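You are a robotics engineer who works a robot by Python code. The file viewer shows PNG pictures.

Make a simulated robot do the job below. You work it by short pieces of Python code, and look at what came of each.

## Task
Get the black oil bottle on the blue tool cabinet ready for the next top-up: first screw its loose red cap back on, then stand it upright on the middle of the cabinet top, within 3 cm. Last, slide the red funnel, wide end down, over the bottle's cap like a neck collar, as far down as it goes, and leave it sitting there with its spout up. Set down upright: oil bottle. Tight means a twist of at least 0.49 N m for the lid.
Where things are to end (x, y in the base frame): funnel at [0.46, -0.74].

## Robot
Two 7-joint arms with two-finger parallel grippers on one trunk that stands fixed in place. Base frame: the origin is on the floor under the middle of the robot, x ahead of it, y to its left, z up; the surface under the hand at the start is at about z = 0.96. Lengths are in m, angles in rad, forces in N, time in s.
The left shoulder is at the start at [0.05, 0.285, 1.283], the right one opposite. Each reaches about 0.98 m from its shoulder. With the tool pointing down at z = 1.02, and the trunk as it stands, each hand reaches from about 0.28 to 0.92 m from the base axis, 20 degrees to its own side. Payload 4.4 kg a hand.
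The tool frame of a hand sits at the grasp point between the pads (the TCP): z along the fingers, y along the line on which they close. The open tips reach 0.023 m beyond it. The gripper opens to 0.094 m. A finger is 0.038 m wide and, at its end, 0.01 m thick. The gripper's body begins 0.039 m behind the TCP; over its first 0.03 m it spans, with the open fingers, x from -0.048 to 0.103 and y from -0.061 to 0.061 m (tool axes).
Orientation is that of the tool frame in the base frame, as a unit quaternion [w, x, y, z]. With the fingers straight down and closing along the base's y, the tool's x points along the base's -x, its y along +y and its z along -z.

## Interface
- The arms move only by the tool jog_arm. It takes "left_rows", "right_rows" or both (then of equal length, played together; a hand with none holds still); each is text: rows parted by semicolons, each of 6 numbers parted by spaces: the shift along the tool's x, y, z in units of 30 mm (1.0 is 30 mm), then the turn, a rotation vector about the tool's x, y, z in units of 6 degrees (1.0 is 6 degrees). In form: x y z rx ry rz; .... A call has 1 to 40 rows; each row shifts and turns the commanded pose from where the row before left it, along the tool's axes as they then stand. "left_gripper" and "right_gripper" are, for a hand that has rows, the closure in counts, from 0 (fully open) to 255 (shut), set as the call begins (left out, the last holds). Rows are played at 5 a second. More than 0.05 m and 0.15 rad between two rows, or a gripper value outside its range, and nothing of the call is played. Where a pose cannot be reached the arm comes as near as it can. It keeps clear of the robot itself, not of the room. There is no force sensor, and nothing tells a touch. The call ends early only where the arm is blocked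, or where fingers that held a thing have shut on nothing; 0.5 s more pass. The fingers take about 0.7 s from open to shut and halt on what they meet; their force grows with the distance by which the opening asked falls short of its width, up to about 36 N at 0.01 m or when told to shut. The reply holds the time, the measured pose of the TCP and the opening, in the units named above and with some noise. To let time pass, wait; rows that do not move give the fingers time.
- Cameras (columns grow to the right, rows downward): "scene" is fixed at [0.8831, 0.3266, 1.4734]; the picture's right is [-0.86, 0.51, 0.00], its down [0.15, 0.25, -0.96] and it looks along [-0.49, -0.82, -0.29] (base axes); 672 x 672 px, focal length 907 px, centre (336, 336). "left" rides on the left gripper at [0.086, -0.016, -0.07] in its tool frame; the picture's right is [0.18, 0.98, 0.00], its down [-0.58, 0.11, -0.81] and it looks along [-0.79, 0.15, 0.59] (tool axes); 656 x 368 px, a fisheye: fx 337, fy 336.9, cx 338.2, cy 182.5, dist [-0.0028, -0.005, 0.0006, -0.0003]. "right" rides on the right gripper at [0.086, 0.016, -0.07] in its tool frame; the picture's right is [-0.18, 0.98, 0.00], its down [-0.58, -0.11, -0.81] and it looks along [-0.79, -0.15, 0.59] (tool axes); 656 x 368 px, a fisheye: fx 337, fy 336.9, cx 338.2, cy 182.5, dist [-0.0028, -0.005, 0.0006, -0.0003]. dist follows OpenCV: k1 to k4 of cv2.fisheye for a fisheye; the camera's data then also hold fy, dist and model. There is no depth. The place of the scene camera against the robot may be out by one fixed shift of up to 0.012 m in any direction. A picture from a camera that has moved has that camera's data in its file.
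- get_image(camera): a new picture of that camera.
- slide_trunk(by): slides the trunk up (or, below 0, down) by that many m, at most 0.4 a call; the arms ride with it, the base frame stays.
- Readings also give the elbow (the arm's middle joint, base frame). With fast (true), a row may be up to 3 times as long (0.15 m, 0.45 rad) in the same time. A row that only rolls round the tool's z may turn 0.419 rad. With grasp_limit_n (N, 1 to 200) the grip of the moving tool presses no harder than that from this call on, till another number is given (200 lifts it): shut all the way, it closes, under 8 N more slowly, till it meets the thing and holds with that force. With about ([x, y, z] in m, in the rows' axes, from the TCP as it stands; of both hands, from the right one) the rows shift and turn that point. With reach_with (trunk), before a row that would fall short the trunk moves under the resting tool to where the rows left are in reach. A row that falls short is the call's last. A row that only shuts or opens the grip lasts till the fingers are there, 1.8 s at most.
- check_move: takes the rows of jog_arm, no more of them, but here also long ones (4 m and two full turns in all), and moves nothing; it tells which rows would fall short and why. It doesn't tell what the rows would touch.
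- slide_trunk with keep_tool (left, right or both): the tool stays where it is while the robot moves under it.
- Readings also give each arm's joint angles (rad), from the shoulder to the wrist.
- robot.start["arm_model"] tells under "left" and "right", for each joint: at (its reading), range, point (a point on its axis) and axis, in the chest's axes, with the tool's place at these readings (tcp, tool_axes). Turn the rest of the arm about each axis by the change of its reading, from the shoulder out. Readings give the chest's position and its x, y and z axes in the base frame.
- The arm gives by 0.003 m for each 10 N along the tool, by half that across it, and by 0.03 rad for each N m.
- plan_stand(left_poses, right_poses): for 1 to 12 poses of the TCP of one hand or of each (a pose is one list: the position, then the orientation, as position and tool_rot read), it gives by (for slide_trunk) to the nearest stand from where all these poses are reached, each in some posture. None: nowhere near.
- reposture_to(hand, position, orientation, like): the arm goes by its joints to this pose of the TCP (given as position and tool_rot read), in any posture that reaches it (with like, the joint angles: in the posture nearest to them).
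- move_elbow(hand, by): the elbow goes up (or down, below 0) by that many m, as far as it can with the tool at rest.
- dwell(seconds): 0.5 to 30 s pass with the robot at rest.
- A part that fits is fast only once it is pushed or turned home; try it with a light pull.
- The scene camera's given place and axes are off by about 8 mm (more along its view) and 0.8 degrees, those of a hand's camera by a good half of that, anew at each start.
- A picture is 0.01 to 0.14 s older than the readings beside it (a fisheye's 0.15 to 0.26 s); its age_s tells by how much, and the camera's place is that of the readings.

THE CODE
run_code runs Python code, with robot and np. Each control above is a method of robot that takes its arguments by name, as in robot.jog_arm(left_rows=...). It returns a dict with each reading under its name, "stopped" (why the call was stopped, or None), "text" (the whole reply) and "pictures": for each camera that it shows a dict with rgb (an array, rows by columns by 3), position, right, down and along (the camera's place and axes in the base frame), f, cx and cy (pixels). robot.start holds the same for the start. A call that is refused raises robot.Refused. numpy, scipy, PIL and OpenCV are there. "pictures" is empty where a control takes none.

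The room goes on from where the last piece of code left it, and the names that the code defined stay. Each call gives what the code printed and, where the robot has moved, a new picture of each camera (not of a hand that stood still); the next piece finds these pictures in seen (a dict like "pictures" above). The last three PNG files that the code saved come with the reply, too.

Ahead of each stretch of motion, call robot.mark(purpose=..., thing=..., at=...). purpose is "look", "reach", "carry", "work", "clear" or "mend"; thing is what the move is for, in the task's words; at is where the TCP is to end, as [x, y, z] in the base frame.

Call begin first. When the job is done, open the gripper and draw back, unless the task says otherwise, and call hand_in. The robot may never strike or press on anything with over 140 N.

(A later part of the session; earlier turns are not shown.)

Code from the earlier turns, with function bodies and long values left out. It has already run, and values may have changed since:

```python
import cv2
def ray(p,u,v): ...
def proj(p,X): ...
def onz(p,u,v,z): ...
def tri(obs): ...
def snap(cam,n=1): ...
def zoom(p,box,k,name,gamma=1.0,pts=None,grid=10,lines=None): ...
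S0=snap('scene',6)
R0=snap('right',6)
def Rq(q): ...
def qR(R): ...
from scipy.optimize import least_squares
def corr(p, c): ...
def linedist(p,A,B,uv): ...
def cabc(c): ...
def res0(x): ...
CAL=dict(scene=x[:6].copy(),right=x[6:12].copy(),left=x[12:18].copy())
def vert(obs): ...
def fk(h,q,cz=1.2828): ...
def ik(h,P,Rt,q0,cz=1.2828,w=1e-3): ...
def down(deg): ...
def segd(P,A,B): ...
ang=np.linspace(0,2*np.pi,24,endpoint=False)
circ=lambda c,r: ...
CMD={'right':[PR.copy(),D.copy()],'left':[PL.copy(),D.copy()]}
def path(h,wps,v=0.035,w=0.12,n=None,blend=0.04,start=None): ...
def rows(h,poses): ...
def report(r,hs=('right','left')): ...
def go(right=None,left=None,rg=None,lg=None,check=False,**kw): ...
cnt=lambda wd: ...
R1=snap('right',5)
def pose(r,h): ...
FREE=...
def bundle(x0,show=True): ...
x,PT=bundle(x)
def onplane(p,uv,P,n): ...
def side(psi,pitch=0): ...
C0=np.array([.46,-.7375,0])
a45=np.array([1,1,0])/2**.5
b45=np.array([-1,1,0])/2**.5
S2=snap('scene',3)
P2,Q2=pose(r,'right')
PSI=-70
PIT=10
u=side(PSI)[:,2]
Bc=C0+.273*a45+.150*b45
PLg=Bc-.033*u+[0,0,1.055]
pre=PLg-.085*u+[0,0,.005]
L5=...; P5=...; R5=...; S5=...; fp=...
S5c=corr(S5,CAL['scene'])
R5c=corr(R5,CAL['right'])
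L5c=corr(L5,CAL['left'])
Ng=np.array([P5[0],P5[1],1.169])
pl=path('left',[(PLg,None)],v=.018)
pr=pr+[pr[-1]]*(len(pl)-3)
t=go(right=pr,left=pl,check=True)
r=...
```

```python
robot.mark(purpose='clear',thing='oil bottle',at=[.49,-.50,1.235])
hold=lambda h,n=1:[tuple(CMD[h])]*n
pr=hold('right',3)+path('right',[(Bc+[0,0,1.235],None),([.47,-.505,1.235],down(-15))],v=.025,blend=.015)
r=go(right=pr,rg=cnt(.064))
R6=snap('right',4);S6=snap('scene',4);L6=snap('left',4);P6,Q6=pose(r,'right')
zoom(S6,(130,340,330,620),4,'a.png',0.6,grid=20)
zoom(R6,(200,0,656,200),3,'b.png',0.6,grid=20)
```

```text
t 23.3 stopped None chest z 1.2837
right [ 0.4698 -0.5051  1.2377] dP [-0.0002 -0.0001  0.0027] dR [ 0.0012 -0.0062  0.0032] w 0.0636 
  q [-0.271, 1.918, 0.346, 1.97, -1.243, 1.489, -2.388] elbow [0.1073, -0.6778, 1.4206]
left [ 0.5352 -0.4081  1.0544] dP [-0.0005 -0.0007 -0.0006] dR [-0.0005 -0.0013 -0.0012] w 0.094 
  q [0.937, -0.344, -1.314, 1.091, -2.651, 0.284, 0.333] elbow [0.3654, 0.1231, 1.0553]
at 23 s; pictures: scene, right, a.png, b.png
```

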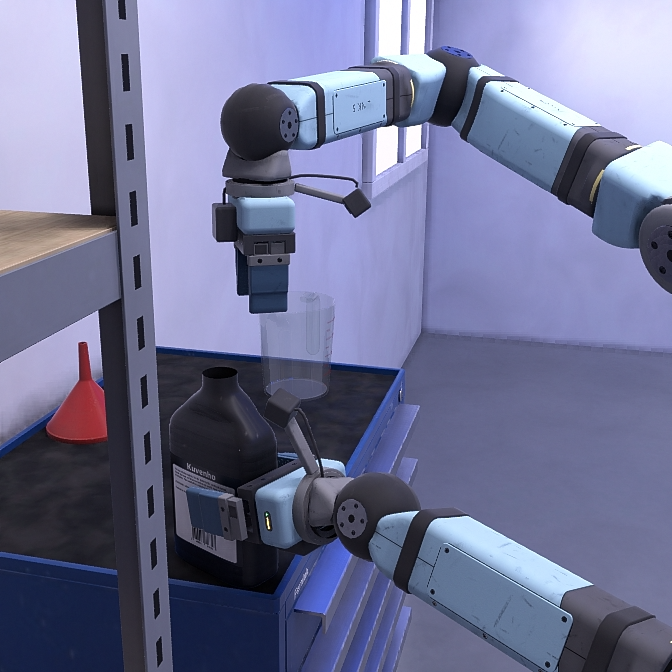

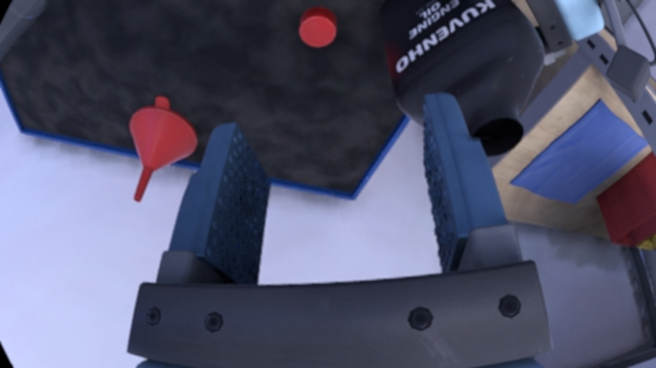

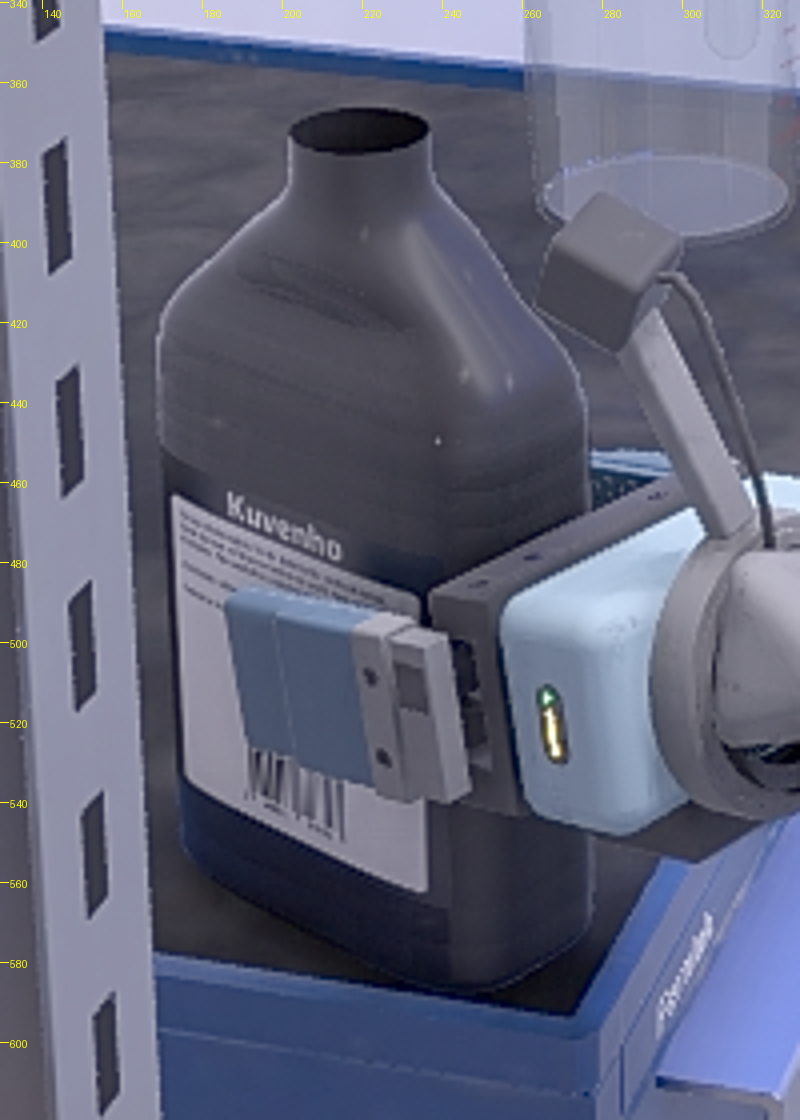

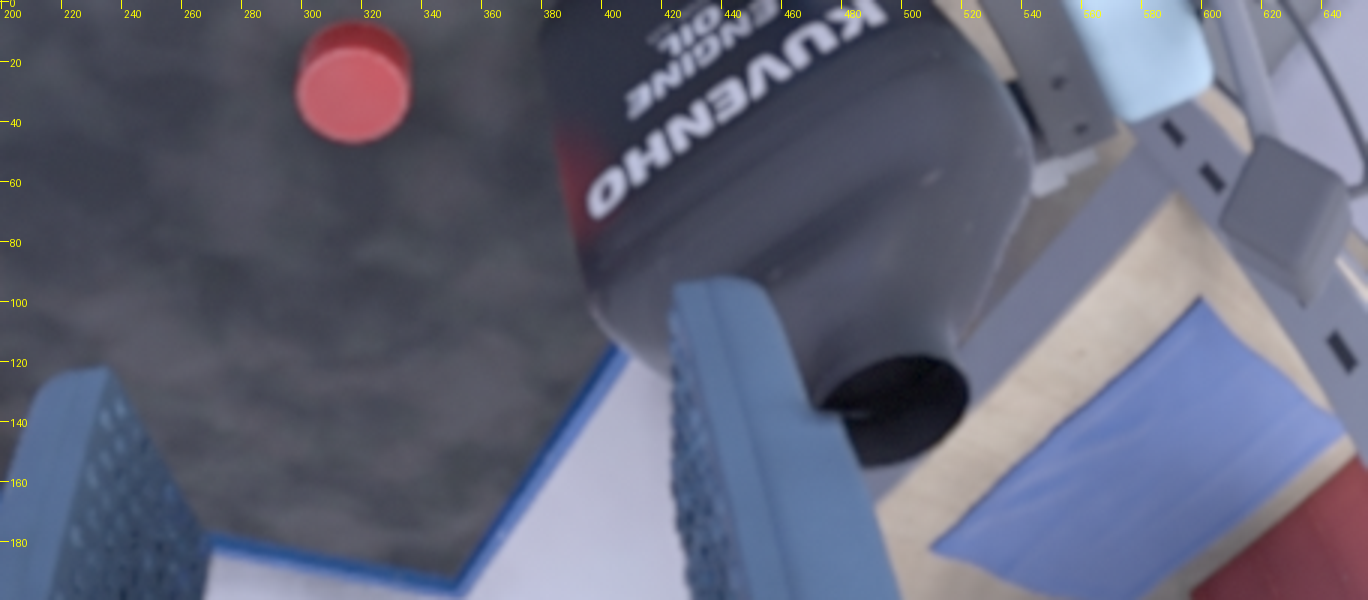

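```python
FREE['neck2']=[('scene',S6,(219,371.8)),('right',R6,(496.5,136))]
FREE['rag'].append(('right',R6,(509,182)))
FREE['tip']=[('scene',S0,(82.2,342.3)),('right',R0,(168,103)),('right',R1,(350.7,218)),('right',R6,(137.3,199))]
x,PT=bundle(x)
R6c=corr(R6,CAL['right']);S6c=corr(S6,CAL['scene'])
capP=onz(R6c,317,30.7,PT['cap'][2]);print('cap',capP)
N1=PT['neck2'];v_=side(PSI)[:,1]
print('neck rel left',(N1-PLg)@u,(N1-PLg)@v_,'cap in bottle frame',(capP-N1)@u,(capP-N1)@v_)
zk=PT['K2'][2];A=onz(R6c,495,6,zk);B=onz(R6c,400,73,zk);print(A,B,np.degrees(np.arctan2(*(B-A)[1::-1])))
```

```text
[ 0.0082  0.0012  0.0042 -0.0119 -0.0008 -0.0096]
[-0.0005 -0.0077 -0.0011 -0.0055  0.0007  0.0017]
[ 0.0008 -0.0036 -0.0038 -0.0006  0.0009 -0.0002]
[ 0.4603 -0.7356  0.7854  0.6721  0.4549  0.9709]
[ 0.5695 -0.8545  1.0851  1.0315  0.022 ]
[ 0.2 -0.4 -0.3 -0.6 -0.2 -1.   0.2 -0.3  0.1 -0.4 -0.4 -0.2  0.1 -0.4
  0.1  0.5 -1.  -0.   1.3  0.4  0.6  1.3  0.7  0.4  0.1  0.4  0.   0.
  0.2  0.1  0.   0.2  0.5  0.2  0.1  0.4 -0.3 -0.1 -0.  -0.2 -0.1 -0.2
  0.9 -1.2  0.1 -0.1 -0.9  1.   0.1  0.9 -0.4  1.8  0.3  0.2 -0.1  0.2
 -0.2 -0.1 -0.1 -0.1  2.   0.7 -0.7 -1.2 -0.   0.1 -0.1 -0.1 -1.7 -0.2
  0.2  0.2  0.4  0.3  1.6 -0.2 -1.1  0.3  1.  -0.2 -1.8  0.3  0.6 -0.8
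 -1.5 -0.1  0.   0.5 -0.6  0.3  0.1 -0.2  0.4 -0.7 -0.  -0.1 -0.2  0.6
 -0.   0.1  0.9 -0.2 -0.6 -0.8  0.7 -0.2 -1.5 -0.2  0.7 -0.1  1.   0.1
  0.2 -0.6 -0.6  0.2  0.5 -0.6 -0.6  1.   0.1  0.4 -1.2 -0.1 -1.  -0.1
 -1.9 -0.2 -0.9  0.1  0.3  0.2 -0.9 -0.8 -0.1  0.1 -0.  -0.5  0.1]
neck [ 0.3643 -0.6135  1.1696] [0.0007 0.0007 0.0022]
cap [ 0.4806 -0.5504  0.9813] [0.0012 0.0018 0.0027]
K1 [ 0.3696 -0.5618  1.0814] [0.001  0.0013 0.0026]
K2 [ 0.3708 -0.5616  1.0943] [0.001  0.0013 0.0025]
rag [ 0.9655 -0.3762  0.9559] [0.0057 0.0027 0.005 ]
switch [-0.163  -1.6817  1.1941] [0.023  0.0466 0.008 ]
neck2 [ 0.548  -0.4373  1.1707] [0.0011 0.001  0.0022]
tip [ 0.5701 -0.8534  1.0859] [0.0013 0.0031 0.0027]
cap [ 0.5327 -0.5592  0.9813]
neck rel left 0.03235913324009518 -0.0012913322845507788 cap in bottle frame 0.10928040737000165 0.0559826267490019
[ 0.5069 -0.4051  1.0943] [ 0.5388 -0.4866  1.0943] -68.66063442624704
at 23 s; pictures: none, as the robot has not moved
```

```python
robot.mark(purpose='reach',thing='oil bottle',at=list(map(float,PLg)))
r=go(left=[(PLg-.0015*v_,CMD['left'][1])],lg=255)
S7=snap('scene',4);R7=snap('right',4);S7c=corr(S7,CAL['scene']);R7c=corr(R7,CAL['right'])
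def sect(N,z,hl=.058,ht=.028,rr=.015,psi=PSI):
    uu=side(psi)[:,2];vv=side(psi)[:,1]
    return np.array([[N[0],N[1],z]+np.sign(np.cos(a))*(hl-rr)*uu+np.sign(np.sin(a))*(ht-rr)*vv+rr*(np.cos(a)*uu+np.sin(a)*vv) for a in ang+.1])
M=np.vstack([sect(N1,z) for z in(.97,1.03,1.08,1.10)]+[circ(N1,.017)])
zoom(S7,(130,340,330,620),4,'a.png',0.6,grid=20,pts=proj(S7c,M))
zoom(R7,(280,0,600,200),4,'b.png',0.6,grid=20,pts=proj(R7c,np.vstack([M,circ(capP,.02)])))
Hb=np.array([[a,b,c] for a in(-.031,.031) for b in(-.05,.05) for c in(-.039,-.06,-.095)])
zoom(S2,(235,90,385,305),5,'c.png',0.6,pts=proj(corr(S2,CAL['scene']),P2+Hb@Q2.T))
for yw in(-25,-14,-5):
    loc=(sect(N1,1.05)-capP)@down(yw);d=np.hypot(np.maximum(abs(loc[:,0])-.031,0),np.maximum(abs(loc[:,1])-.05,0)).min();print(yw,'clearance',round(d,4))
```

```text
t 24.3 stopped None chest z 1.2837
right [ 0.4701 -0.5052  1.2377] dP [ 0.0001 -0.0002  0.0027] dR [ 0.0012 -0.0062  0.0012] w 0.0636 
  q [-0.272, 1.92, 0.346, 1.969, -1.243, 1.489, -2.388] elbow [0.1073, -0.6778, 1.4206]
left [ 0.5362 -0.4081  1.0541] dP [-0.0009 -0.0012 -0.0009] dR [-0.0025 -0.0015 -0.0031] w 0.0565 
  q [0.941, -0.344, -1.314, 1.087, -2.646, 0.283, 0.332] elbow [0.3677, 0.1241, 1.0547]
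-25 clearance 0.0123
-14 clearance 0.014
-5 clearance 0.0133
at 24 s; pictures: scene, left, a.png, b.png, c.png
```

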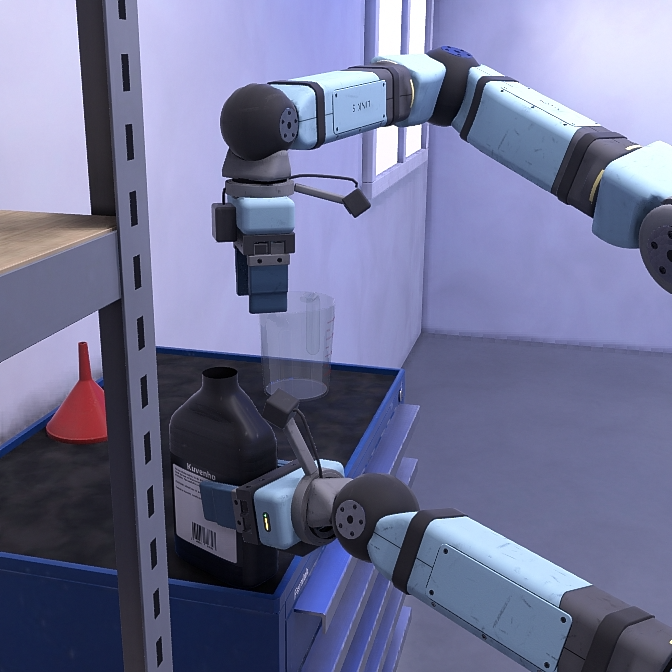

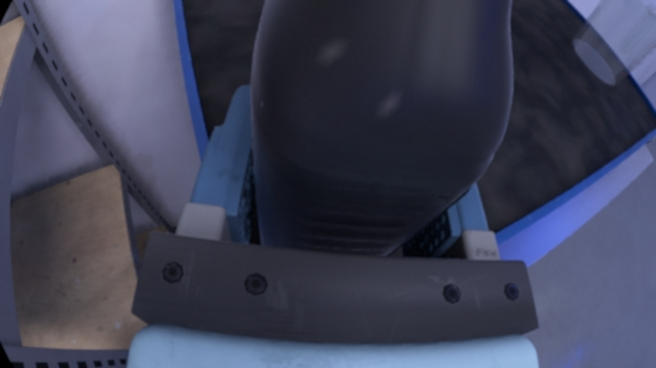

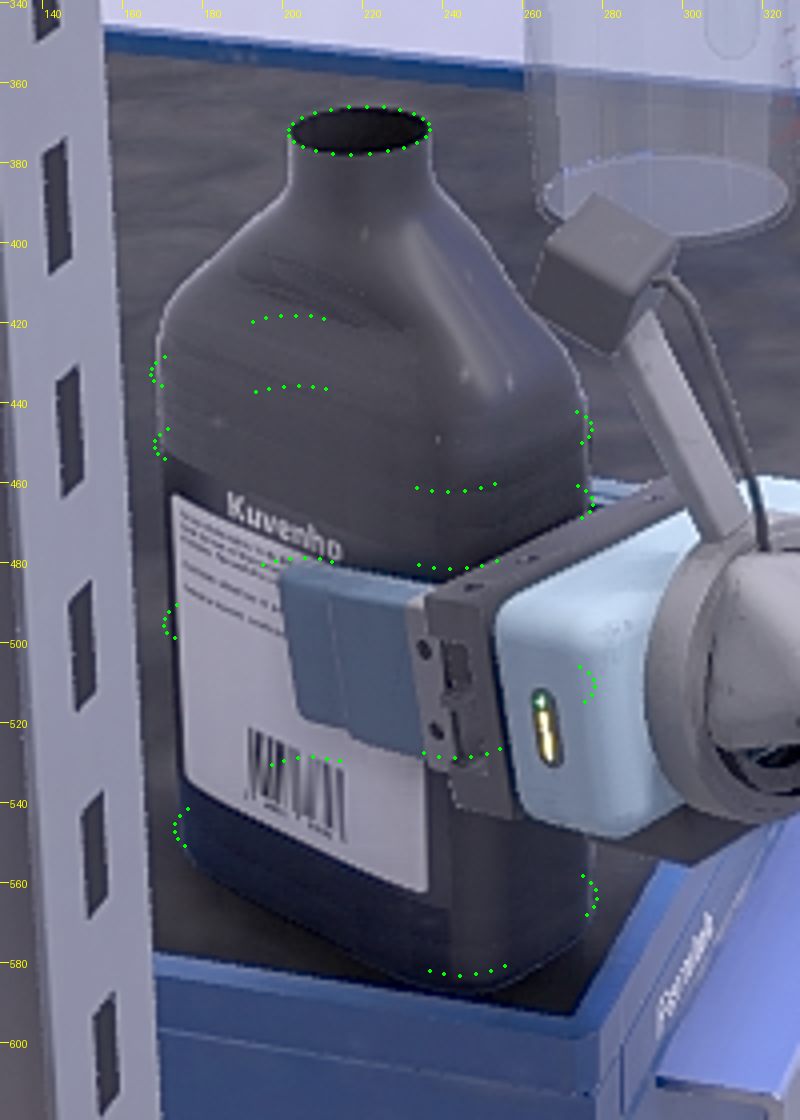

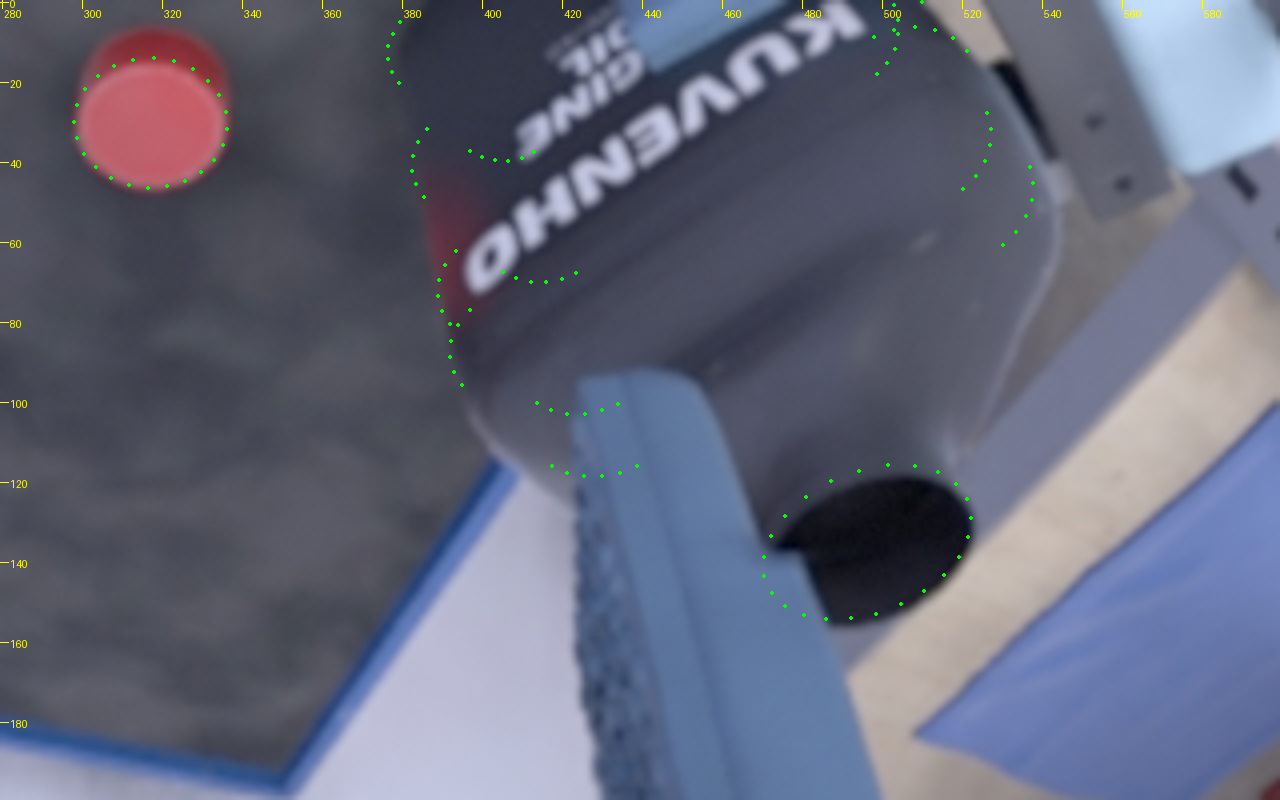

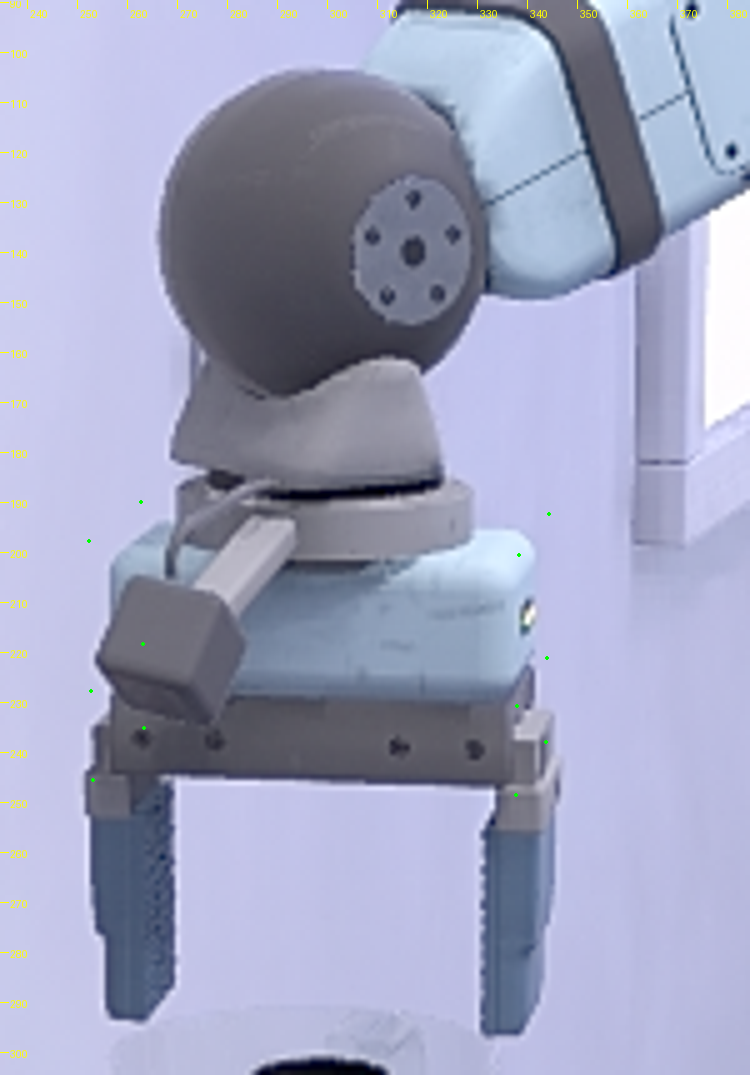

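```python
YC=-14
robot.mark(purpose='reach',thing='red cap',at=[float(capP[0]),float(capP[1]),.988])
pr=path('right',[([capP[0],capP[1]-.003,1.16],down(YC)),([capP[0],capP[1],1.03],None)],v=.025)
if 'every row is in reach' in go(right=pr,check=True):
    r=go(right=pr,rg=cnt(.058))
    R8=snap('right',5);S8=snap('scene',3);P8,Q8=pose(r,'right');R8c=corr(R8,CAL['right'])
    zoom(R8,(240,20,460,190),6,'a.png',0.7,pts=proj(R8c,np.vstack([circ(capP,.02),circ(capP-[0,0,.021],.02)])))
```

```text
12 rows: every row is in reach
t 27.2 stopped None chest z 1.2835
right [ 0.5336 -0.5584  1.0313] dP [0.0009 0.0008 0.0013] dR [-0.0005 -0.004  -0.0002] w 0.0577 
  q [-0.838, 2.023, 0.365, 1.728, -1.318, 1.023, -2.546] elbow [0.2021, -0.6602, 1.3951]
left [ 0.5362 -0.408   1.0541] dP [-0.0009 -0.0011 -0.0009] dR [ 0.0004 -0.     -0.0019] w 0.0565 
  q [0.941, -0.344, -1.314, 1.087, -2.644, 0.283, 0.332] elbow [0.3677, 0.1241, 1.0547]
at 27 s; pictures: scene, right, a.png
```

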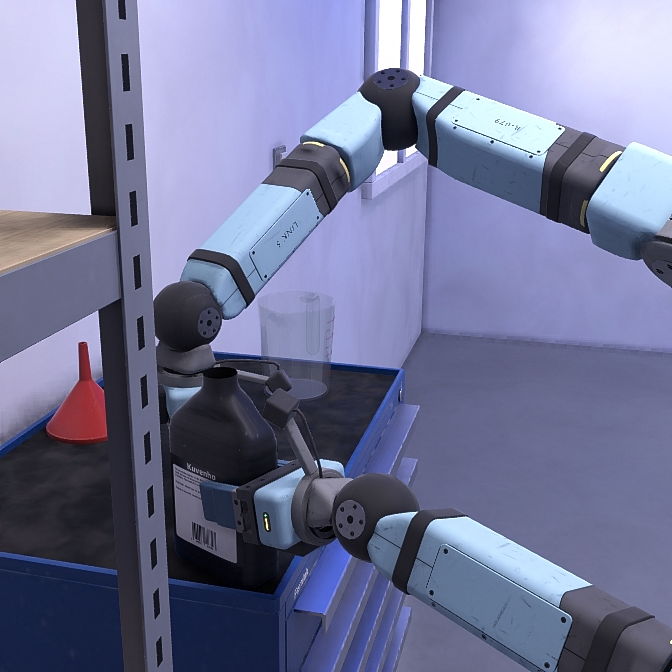

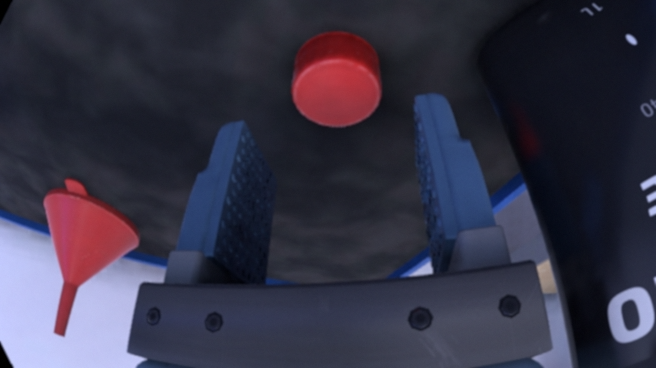

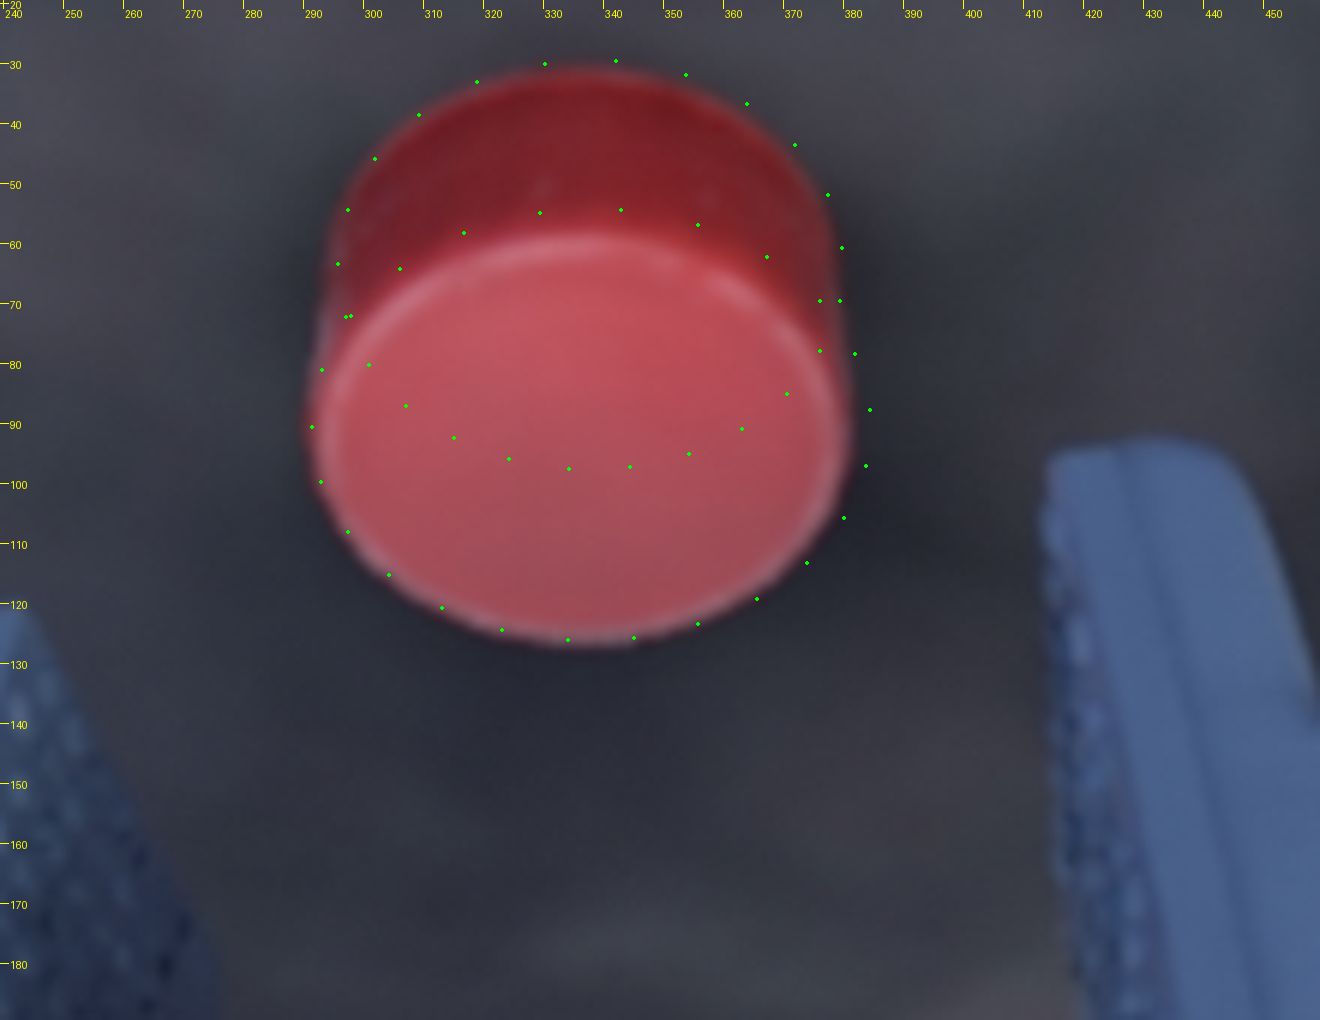

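```python
from scipy.spatial import ConvexHull
from scipy import ndimage as ndi
def redcontour(p,uv,thr=None,k=4):
    a=np.asarray(p['rgb'],np.float32);m=(a[...,0]-np.maximum(a[...,1],a[...,2]))
    m=cv2.resize(m,None,fx=k,fy=k,interpolation=cv2.INTER_CUBIC)
    mx=ndi.maximum_filter(m,size=5*k);mask=(m>np.maximum(.47*mx,18)).astype(np.uint8)
    cs,_=cv2.findContours(mask,cv2.RETR_EXTERNAL,cv2.CHAIN_APPROX_NONE)
    c=max(cs,key=lambda c:cv2.pointPolygonTest(c,(float(uv[0]*k),float(uv[1]*k)),True))
    return (c[::6,0]+.5)/k-.5
ang2=np.linspace(0,2*np.pi,90,endpoint=False)
circ2=lambda c,r:np.array(c)+r*np.c_[np.cos(ang2),np.sin(ang2),0*ang2]
def hulld(p,X,pts):
    h=ConvexHull(proj(p,X));return (pts@h.equations[:,:2].T+h.equations[:,2]).max(1)
capm=lambda c,r,h:np.vstack([circ2(c,r-.0012),circ2(c-np.array([0,0,.0012]),r),circ2(c-np.array([0,0,h]),r)])
obs=[(c,redcontour(c,proj(c,capP))) for c in(R7c,R8c)]
f=least_squares(lambda y:np.concatenate([hulld(c,capm(y[:3],y[3],y[4]),pts) for c,pts in obs]),np.r_[capP,.02,.021],x_scale=.001,diff_step=1e-5);print(f.x,f.fun.std())
capF=f.x.copy()
Sc=corr(S0,CAL['scene']);R1c=corr(R1,CAL['right'])
obs0=[(c,redcontour(c,proj(c,PT['cap']))) for c in(Sc,R1c)]
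f=least_squares(lambda y:np.concatenate([hulld(c,capm(y[:3],y[3],y[4]),pts) for c,pts in obs0]),np.r_[PT['cap'],.02,.021],x_scale=.001,diff_step=1e-5);print(f.x,f.fun.std())
print('tip in R8',proj(R8c,PT['tip']))
zoom(R8,(30,170,150,345),5,'a.png',0.8,pts=proj(R8c,[PT['tip']]))
```

```text
[ 0.5339 -0.5605  0.9805  0.0196  0.0226] 0.6203868608878499
[ 0.4807 -0.55    0.9824  0.0189  0.0221] 0.3380522261107927
tip in R8 [ 59.9954 335.9183]
at 27 s; pictures: a.png
```

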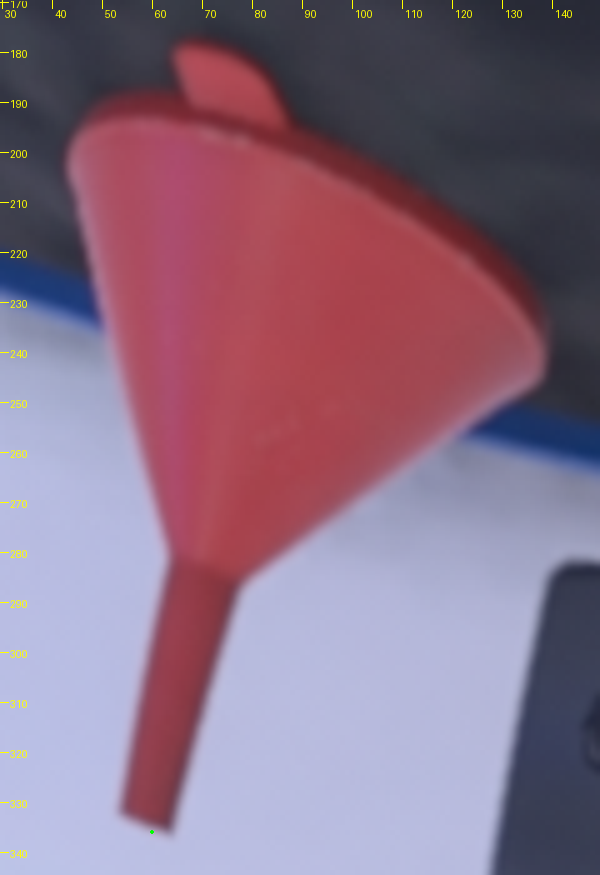

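```python
r=go(right=path('right',[([.5330,-.5607,.985],None)],v=.015))
R9=snap('right',5);P9,Q9=pose(r,'right');R9c=corr(R9,CAL['right'])
obs.append((R9c,redcontour(R9c,proj(R9c,capP))))
f=least_squares(lambda y:np.concatenate([hulld(c,capm(y[:3],y[3],y[4]),pts) for c,pts in obs]),capF,x_scale=.001,diff_step=1e-5);print(f.x,f.fun.std());capF=f.x.copy()
loc=Q9.T@(capF[:3]-P9);print('cap top in tool',loc)
if abs(loc[0])<.0015 and abs(loc[1])<.003:
    r=go(right=hold('right'),rg=255)
R10=snap('right',5);P10,Q10=pose(r,'right');R10c=corr(R10,CAL['right'])
zoom(R10,(240,80,460,250),6,'a.png',0.7,pts=proj(R10c,capm(capF[:3],*capF[3:])[::3]))
```

```text
t 28.8 stopped None chest z 1.2834
right [ 0.5332 -0.5614  0.9856] dP [ 0.0002 -0.0007  0.0006] dR [-0.0002 -0.002  -0.0002] w 0.0577 
  q [-0.951, 2.051, 0.37, 1.696, -1.325, 0.925, -2.545] elbow [0.2239, -0.6555, 1.3841]
left [ 0.5362 -0.408   1.0541] dP [-0.0009 -0.0011 -0.0009] dR [ 0.0004 -0.     -0.0019] w 0.0565 
  q [0.941, -0.344, -1.314, 1.087, -2.644, 0.283, 0.332] elbow [0.3691, 0.1248, 1.056]
[ 0.5375 -0.5621  0.9742  0.0206  0.0199] 2.774777561608296
cap top in tool [-0.0043  0.0004  0.0114]
at 29 s; pictures: scene, right, a.png
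```

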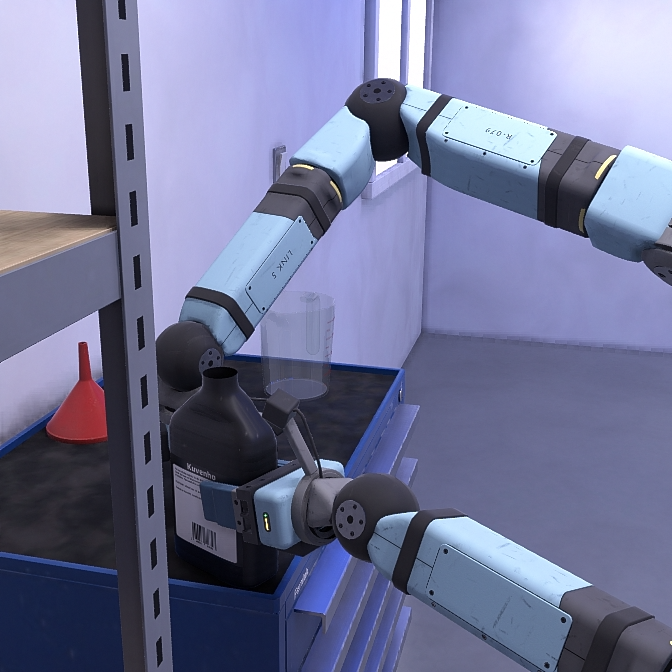

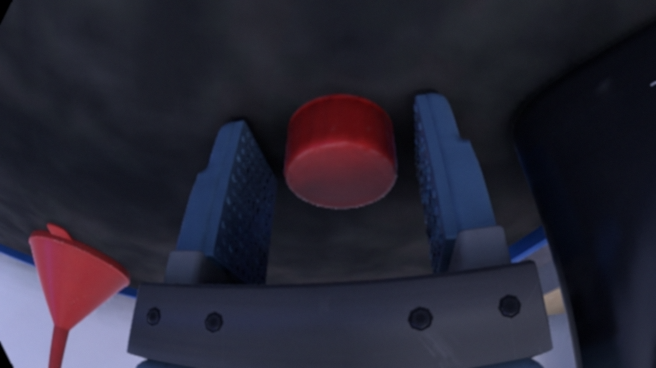

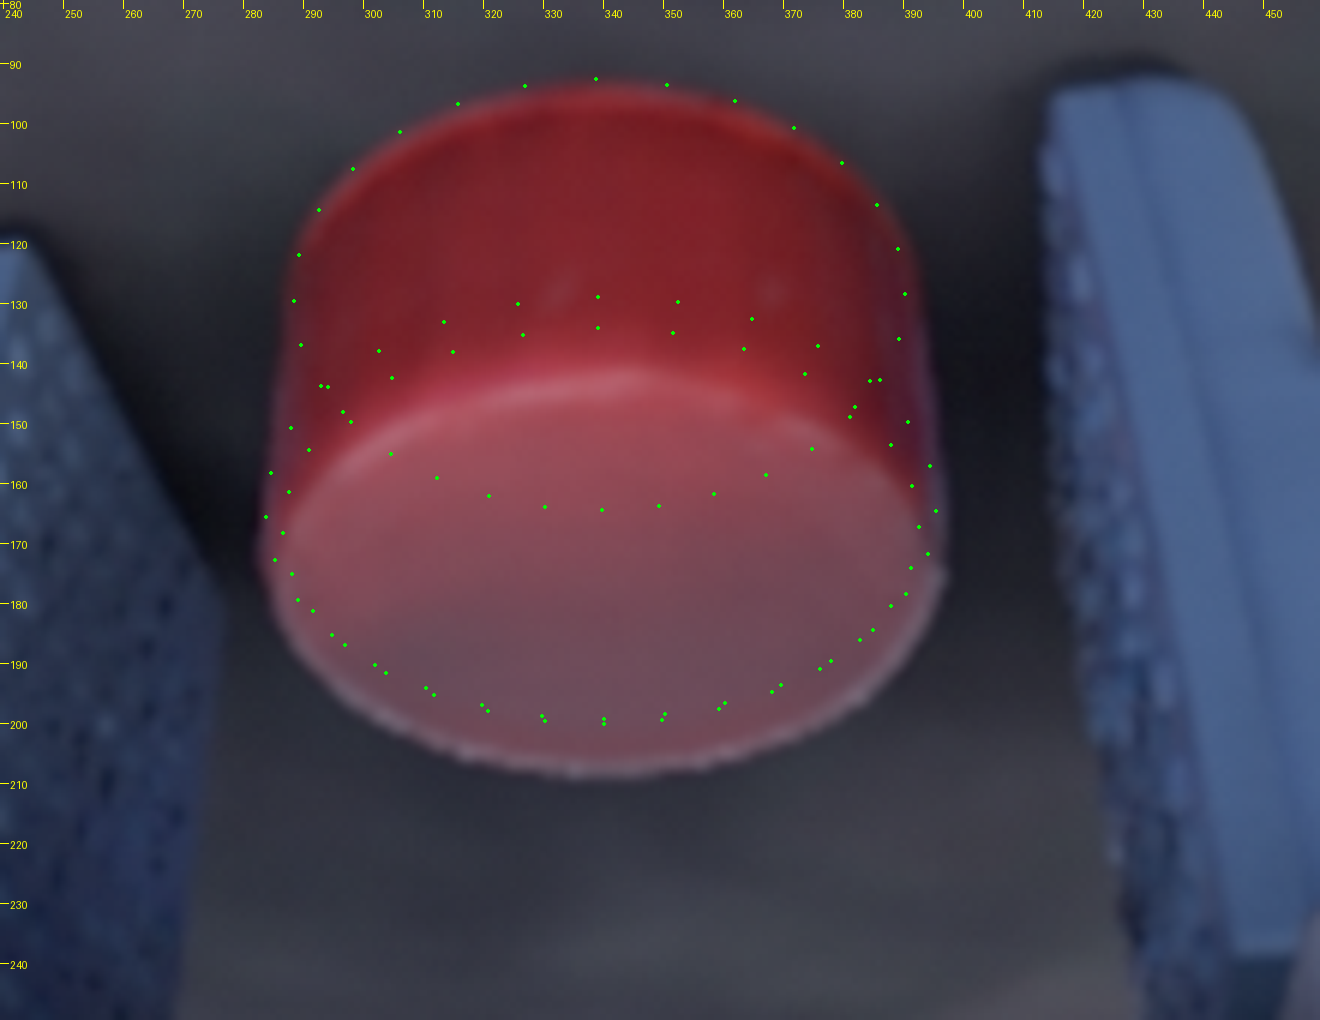

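```python
def redcontour(p,uv,k=4,lo=8):
    a=np.asarray(p['rgb'],np.float32);m=cv2.resize(a[...,0]-a[...,1],None,fx=k,fy=k,interpolation=cv2.INTER_CUBIC)
    mx=ndi.maximum_filter(m,size=4*k+1);mask=(m>np.maximum(.47*mx,lo)).astype(np.uint8)
    cs,_=cv2.findContours(mask,cv2.RETR_EXTERNAL,cv2.CHAIN_APPROX_NONE)
    c=max(cs,key=lambda c:cv2.pointPolygonTest(c,(float(uv[0]*k),float(uv[1]*k)),True))
    return (c[::6,0]+.5)/k-.5
obs=[(c,redcontour(c,proj(c,capP))) for c in(R7c,R8c,R10c)]
f=least_squares(lambda y:np.concatenate([hulld(c,capm(y[:3],y[3],y[4]),pts) for c,pts in obs]),np.r_[capP,.02,.022],x_scale=.001,diff_step=1e-5);print(f.x,f.fun.std());capF=f.x.copy()
loc=Q10.T@(capF[:3]-P10);print('cap top in tool',loc)
zoom(R10,(240,80,460,250),5,'a.png',0.7,pts=proj(R10c,capm(capF[:3],*capF[3:])[::3]))
if abs(loc[0])<.0015 and abs(loc[1])<.003 and f.fun.std()<1:
    r=go(right=hold('right'),rg=255)
    R11=snap('right',5);P11,Q11=pose(r,'right');R11c=corr(R11,CAL['right'])
    zoom(R11,(240,80,460,250),5,'b.png',0.7,pts=proj(R11c,capm(capF[:3],*capF[3:])[::3]))
```

```text
[ 0.5333 -0.5601  0.9814  0.0198  0.022 ] 0.6632937632823133
cap top in tool [0.0003 0.0013 0.0042]
t 29.9 stopped None chest z 1.2834
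right [ 0.5331 -0.5616  0.9857] dP [ 0.0001 -0.0009  0.0007] dR [-0.0002 -0.002  -0.0002] w 0.0386 
  q [-0.951, 2.049, 0.37, 1.696, -1.325, 0.925, -2.545] elbow [0.2239, -0.6555, 1.3841]
left [ 0.5362 -0.408   1.0541] dP [-0.0009 -0.0011 -0.0009] dR [ 0.0004 -0.     -0.0019] w 0.0565 
  q [0.941, -0.344, -1.314, 1.087, -2.644, 0.283, 0.332] elbow [0.3699, 0.1244, 1.0584]
at 30 s; pictures: scene, right, a.png, b.png
```

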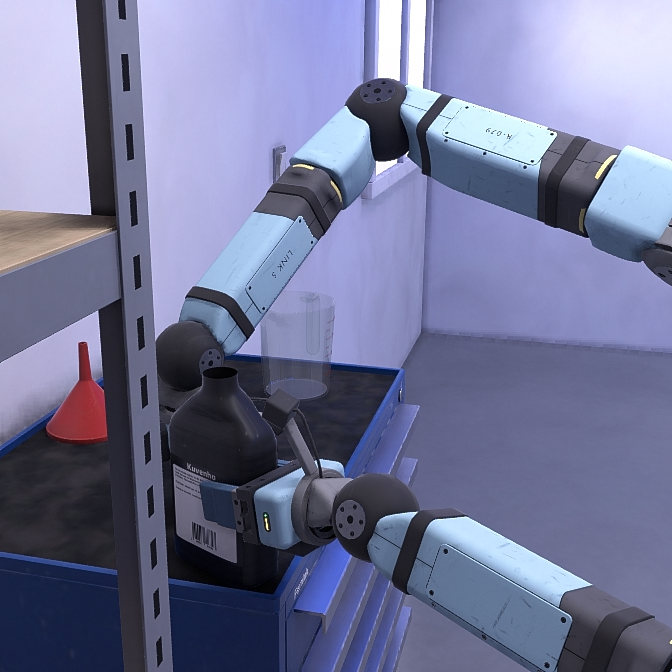

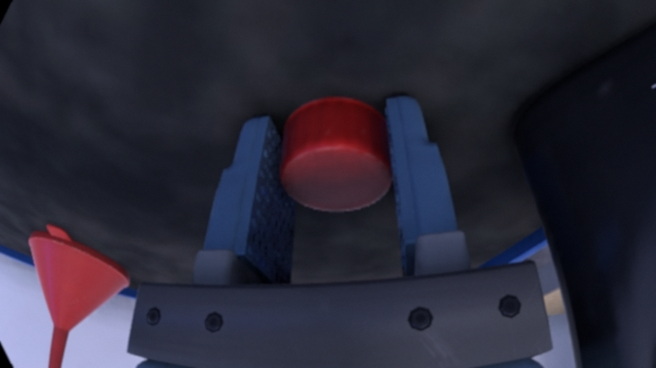

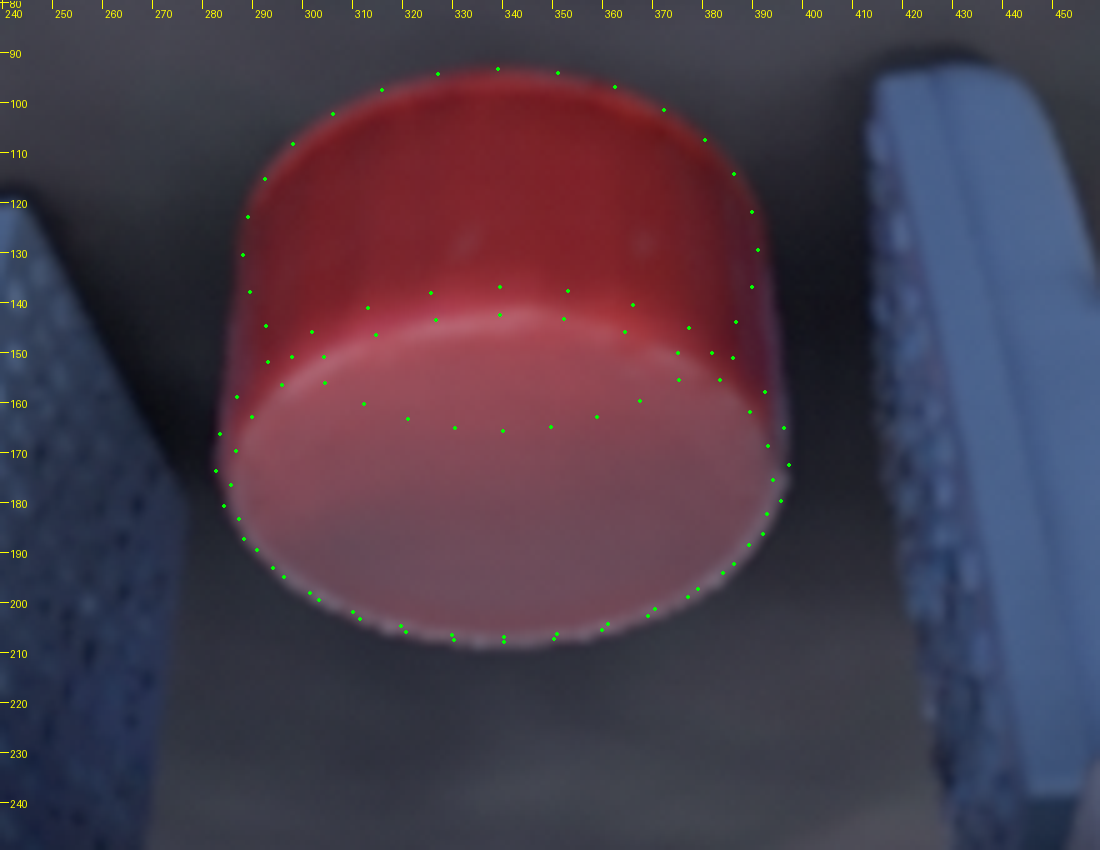

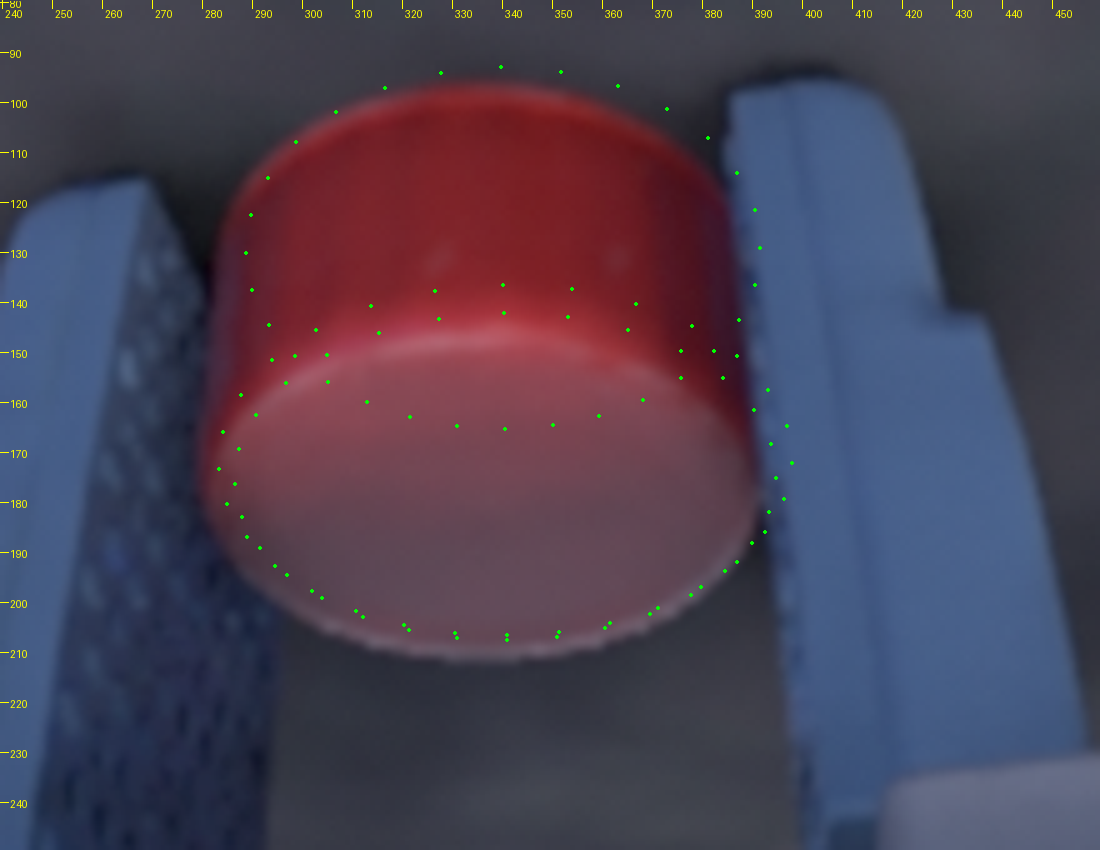

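```python
Y0=15
pr=path('right',[([.532,-.563,1.205],None),([N1[0],N1[1],1.222],down(Y0))],v=.03,blend=.045)
for p_,R_ in pr[-8:]: print(p_)
robot.mark(purpose='carry',thing='red cap',at=[float(N1[0]),float(N1[1]),1.185])
if 'every row is in reach' in go(right=pr,check=True):
    r=go(right=pr);print(r['text'])
    R12=snap('right',6);S12=snap('scene',6);P12,Q12=pose(r,'right');R12c=corr(R12,CAL['right']);S12c=corr(S12,CAL['scene'])
    capT=np.array([-.001,0,.0042]);ct=P12+Q12@capT
    M=np.vstack([circ(N1,.0168),circ(ct-[0,0,.022],.0198),circ(ct,.0186)])
    zoom(R12,(240,40,460,230),6,'a.png',0.6,pts=proj(R12c,M))
    zoom(S12,(170,300,270,400),10,'b.png',0.6,pts=proj(S12c,M))
```

```text
[ 0.5322 -0.5625  1.1589]
[ 0.5326 -0.5585  1.1841]
[ 0.5343 -0.5453  1.2013]
[ 0.5371 -0.5227  1.2104]
[ 0.5407 -0.4943  1.2143]
[ 0.5443 -0.4658  1.2181]
[ 0.5468 -0.4468  1.2207]
[ 0.548  -0.4373  1.222 ]
14 rows: every row is in reach
t 33.2 stopped None chest z 1.2836
right [ 0.5491 -0.4374  1.2229] dP [ 0.0011 -0.0001  0.0009] dR [ 0.002   0.0003 -0.0032] w 0.0386 
  q [-0.618, 2.176, 0.56, 1.829, -1.126, 1.323, -2.855] elbow [0.206, -0.6258, 1.4741]
left [ 0.5362 -0.4082  1.0541] dP [-0.0009 -0.0013 -0.0009] dR [-0.0025 -0.0015 -0.0031] w 0.0565 
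  q [0.941, -0.344, -1.314, 1.087, -2.644, 0.283, 0.33] elbow [0.3699, 0.1244, 1.0584]
time_s: 33.2
left_position: [0.5362, -0.4082, 1.0541]
left_tool_rot: [0.37, 0.626, -0.44, 0.527]
left_gripper_width: 0.0565
left_joint angles: [0.941, -0.344, -1.314, 1.087, -2.644, 0.283, 0.33]
left_elbow: [0.3699, 0.1244, 1.0584]
right_position: [0.5491, -0.4374, 1.2229]
right_tool_rot: [0.0, -0.129, 0.992, 0.001]
right_gripper_width: 0.0386
right_joint angles: [-0.618, 2.176, 0.56, 1.829, -1.126, 1.323, -2.855]
right_elbow: [0.206, -0.6258, 1.4741]
right joints allow a turn about the tool's z of: [6.109, -0.175]
trunk travel left (down, up): [-0.363, 0.201]
chest position: [0.0002, -0.0006, 1.2836]
chest axes: [[1.0, 0.0001, 0.0], [-0.0001, 1.0, 0.0001], [0.0, -0.0001, 1.0]]
at 33 s; pictures: scene, right, a.png, b.png
```

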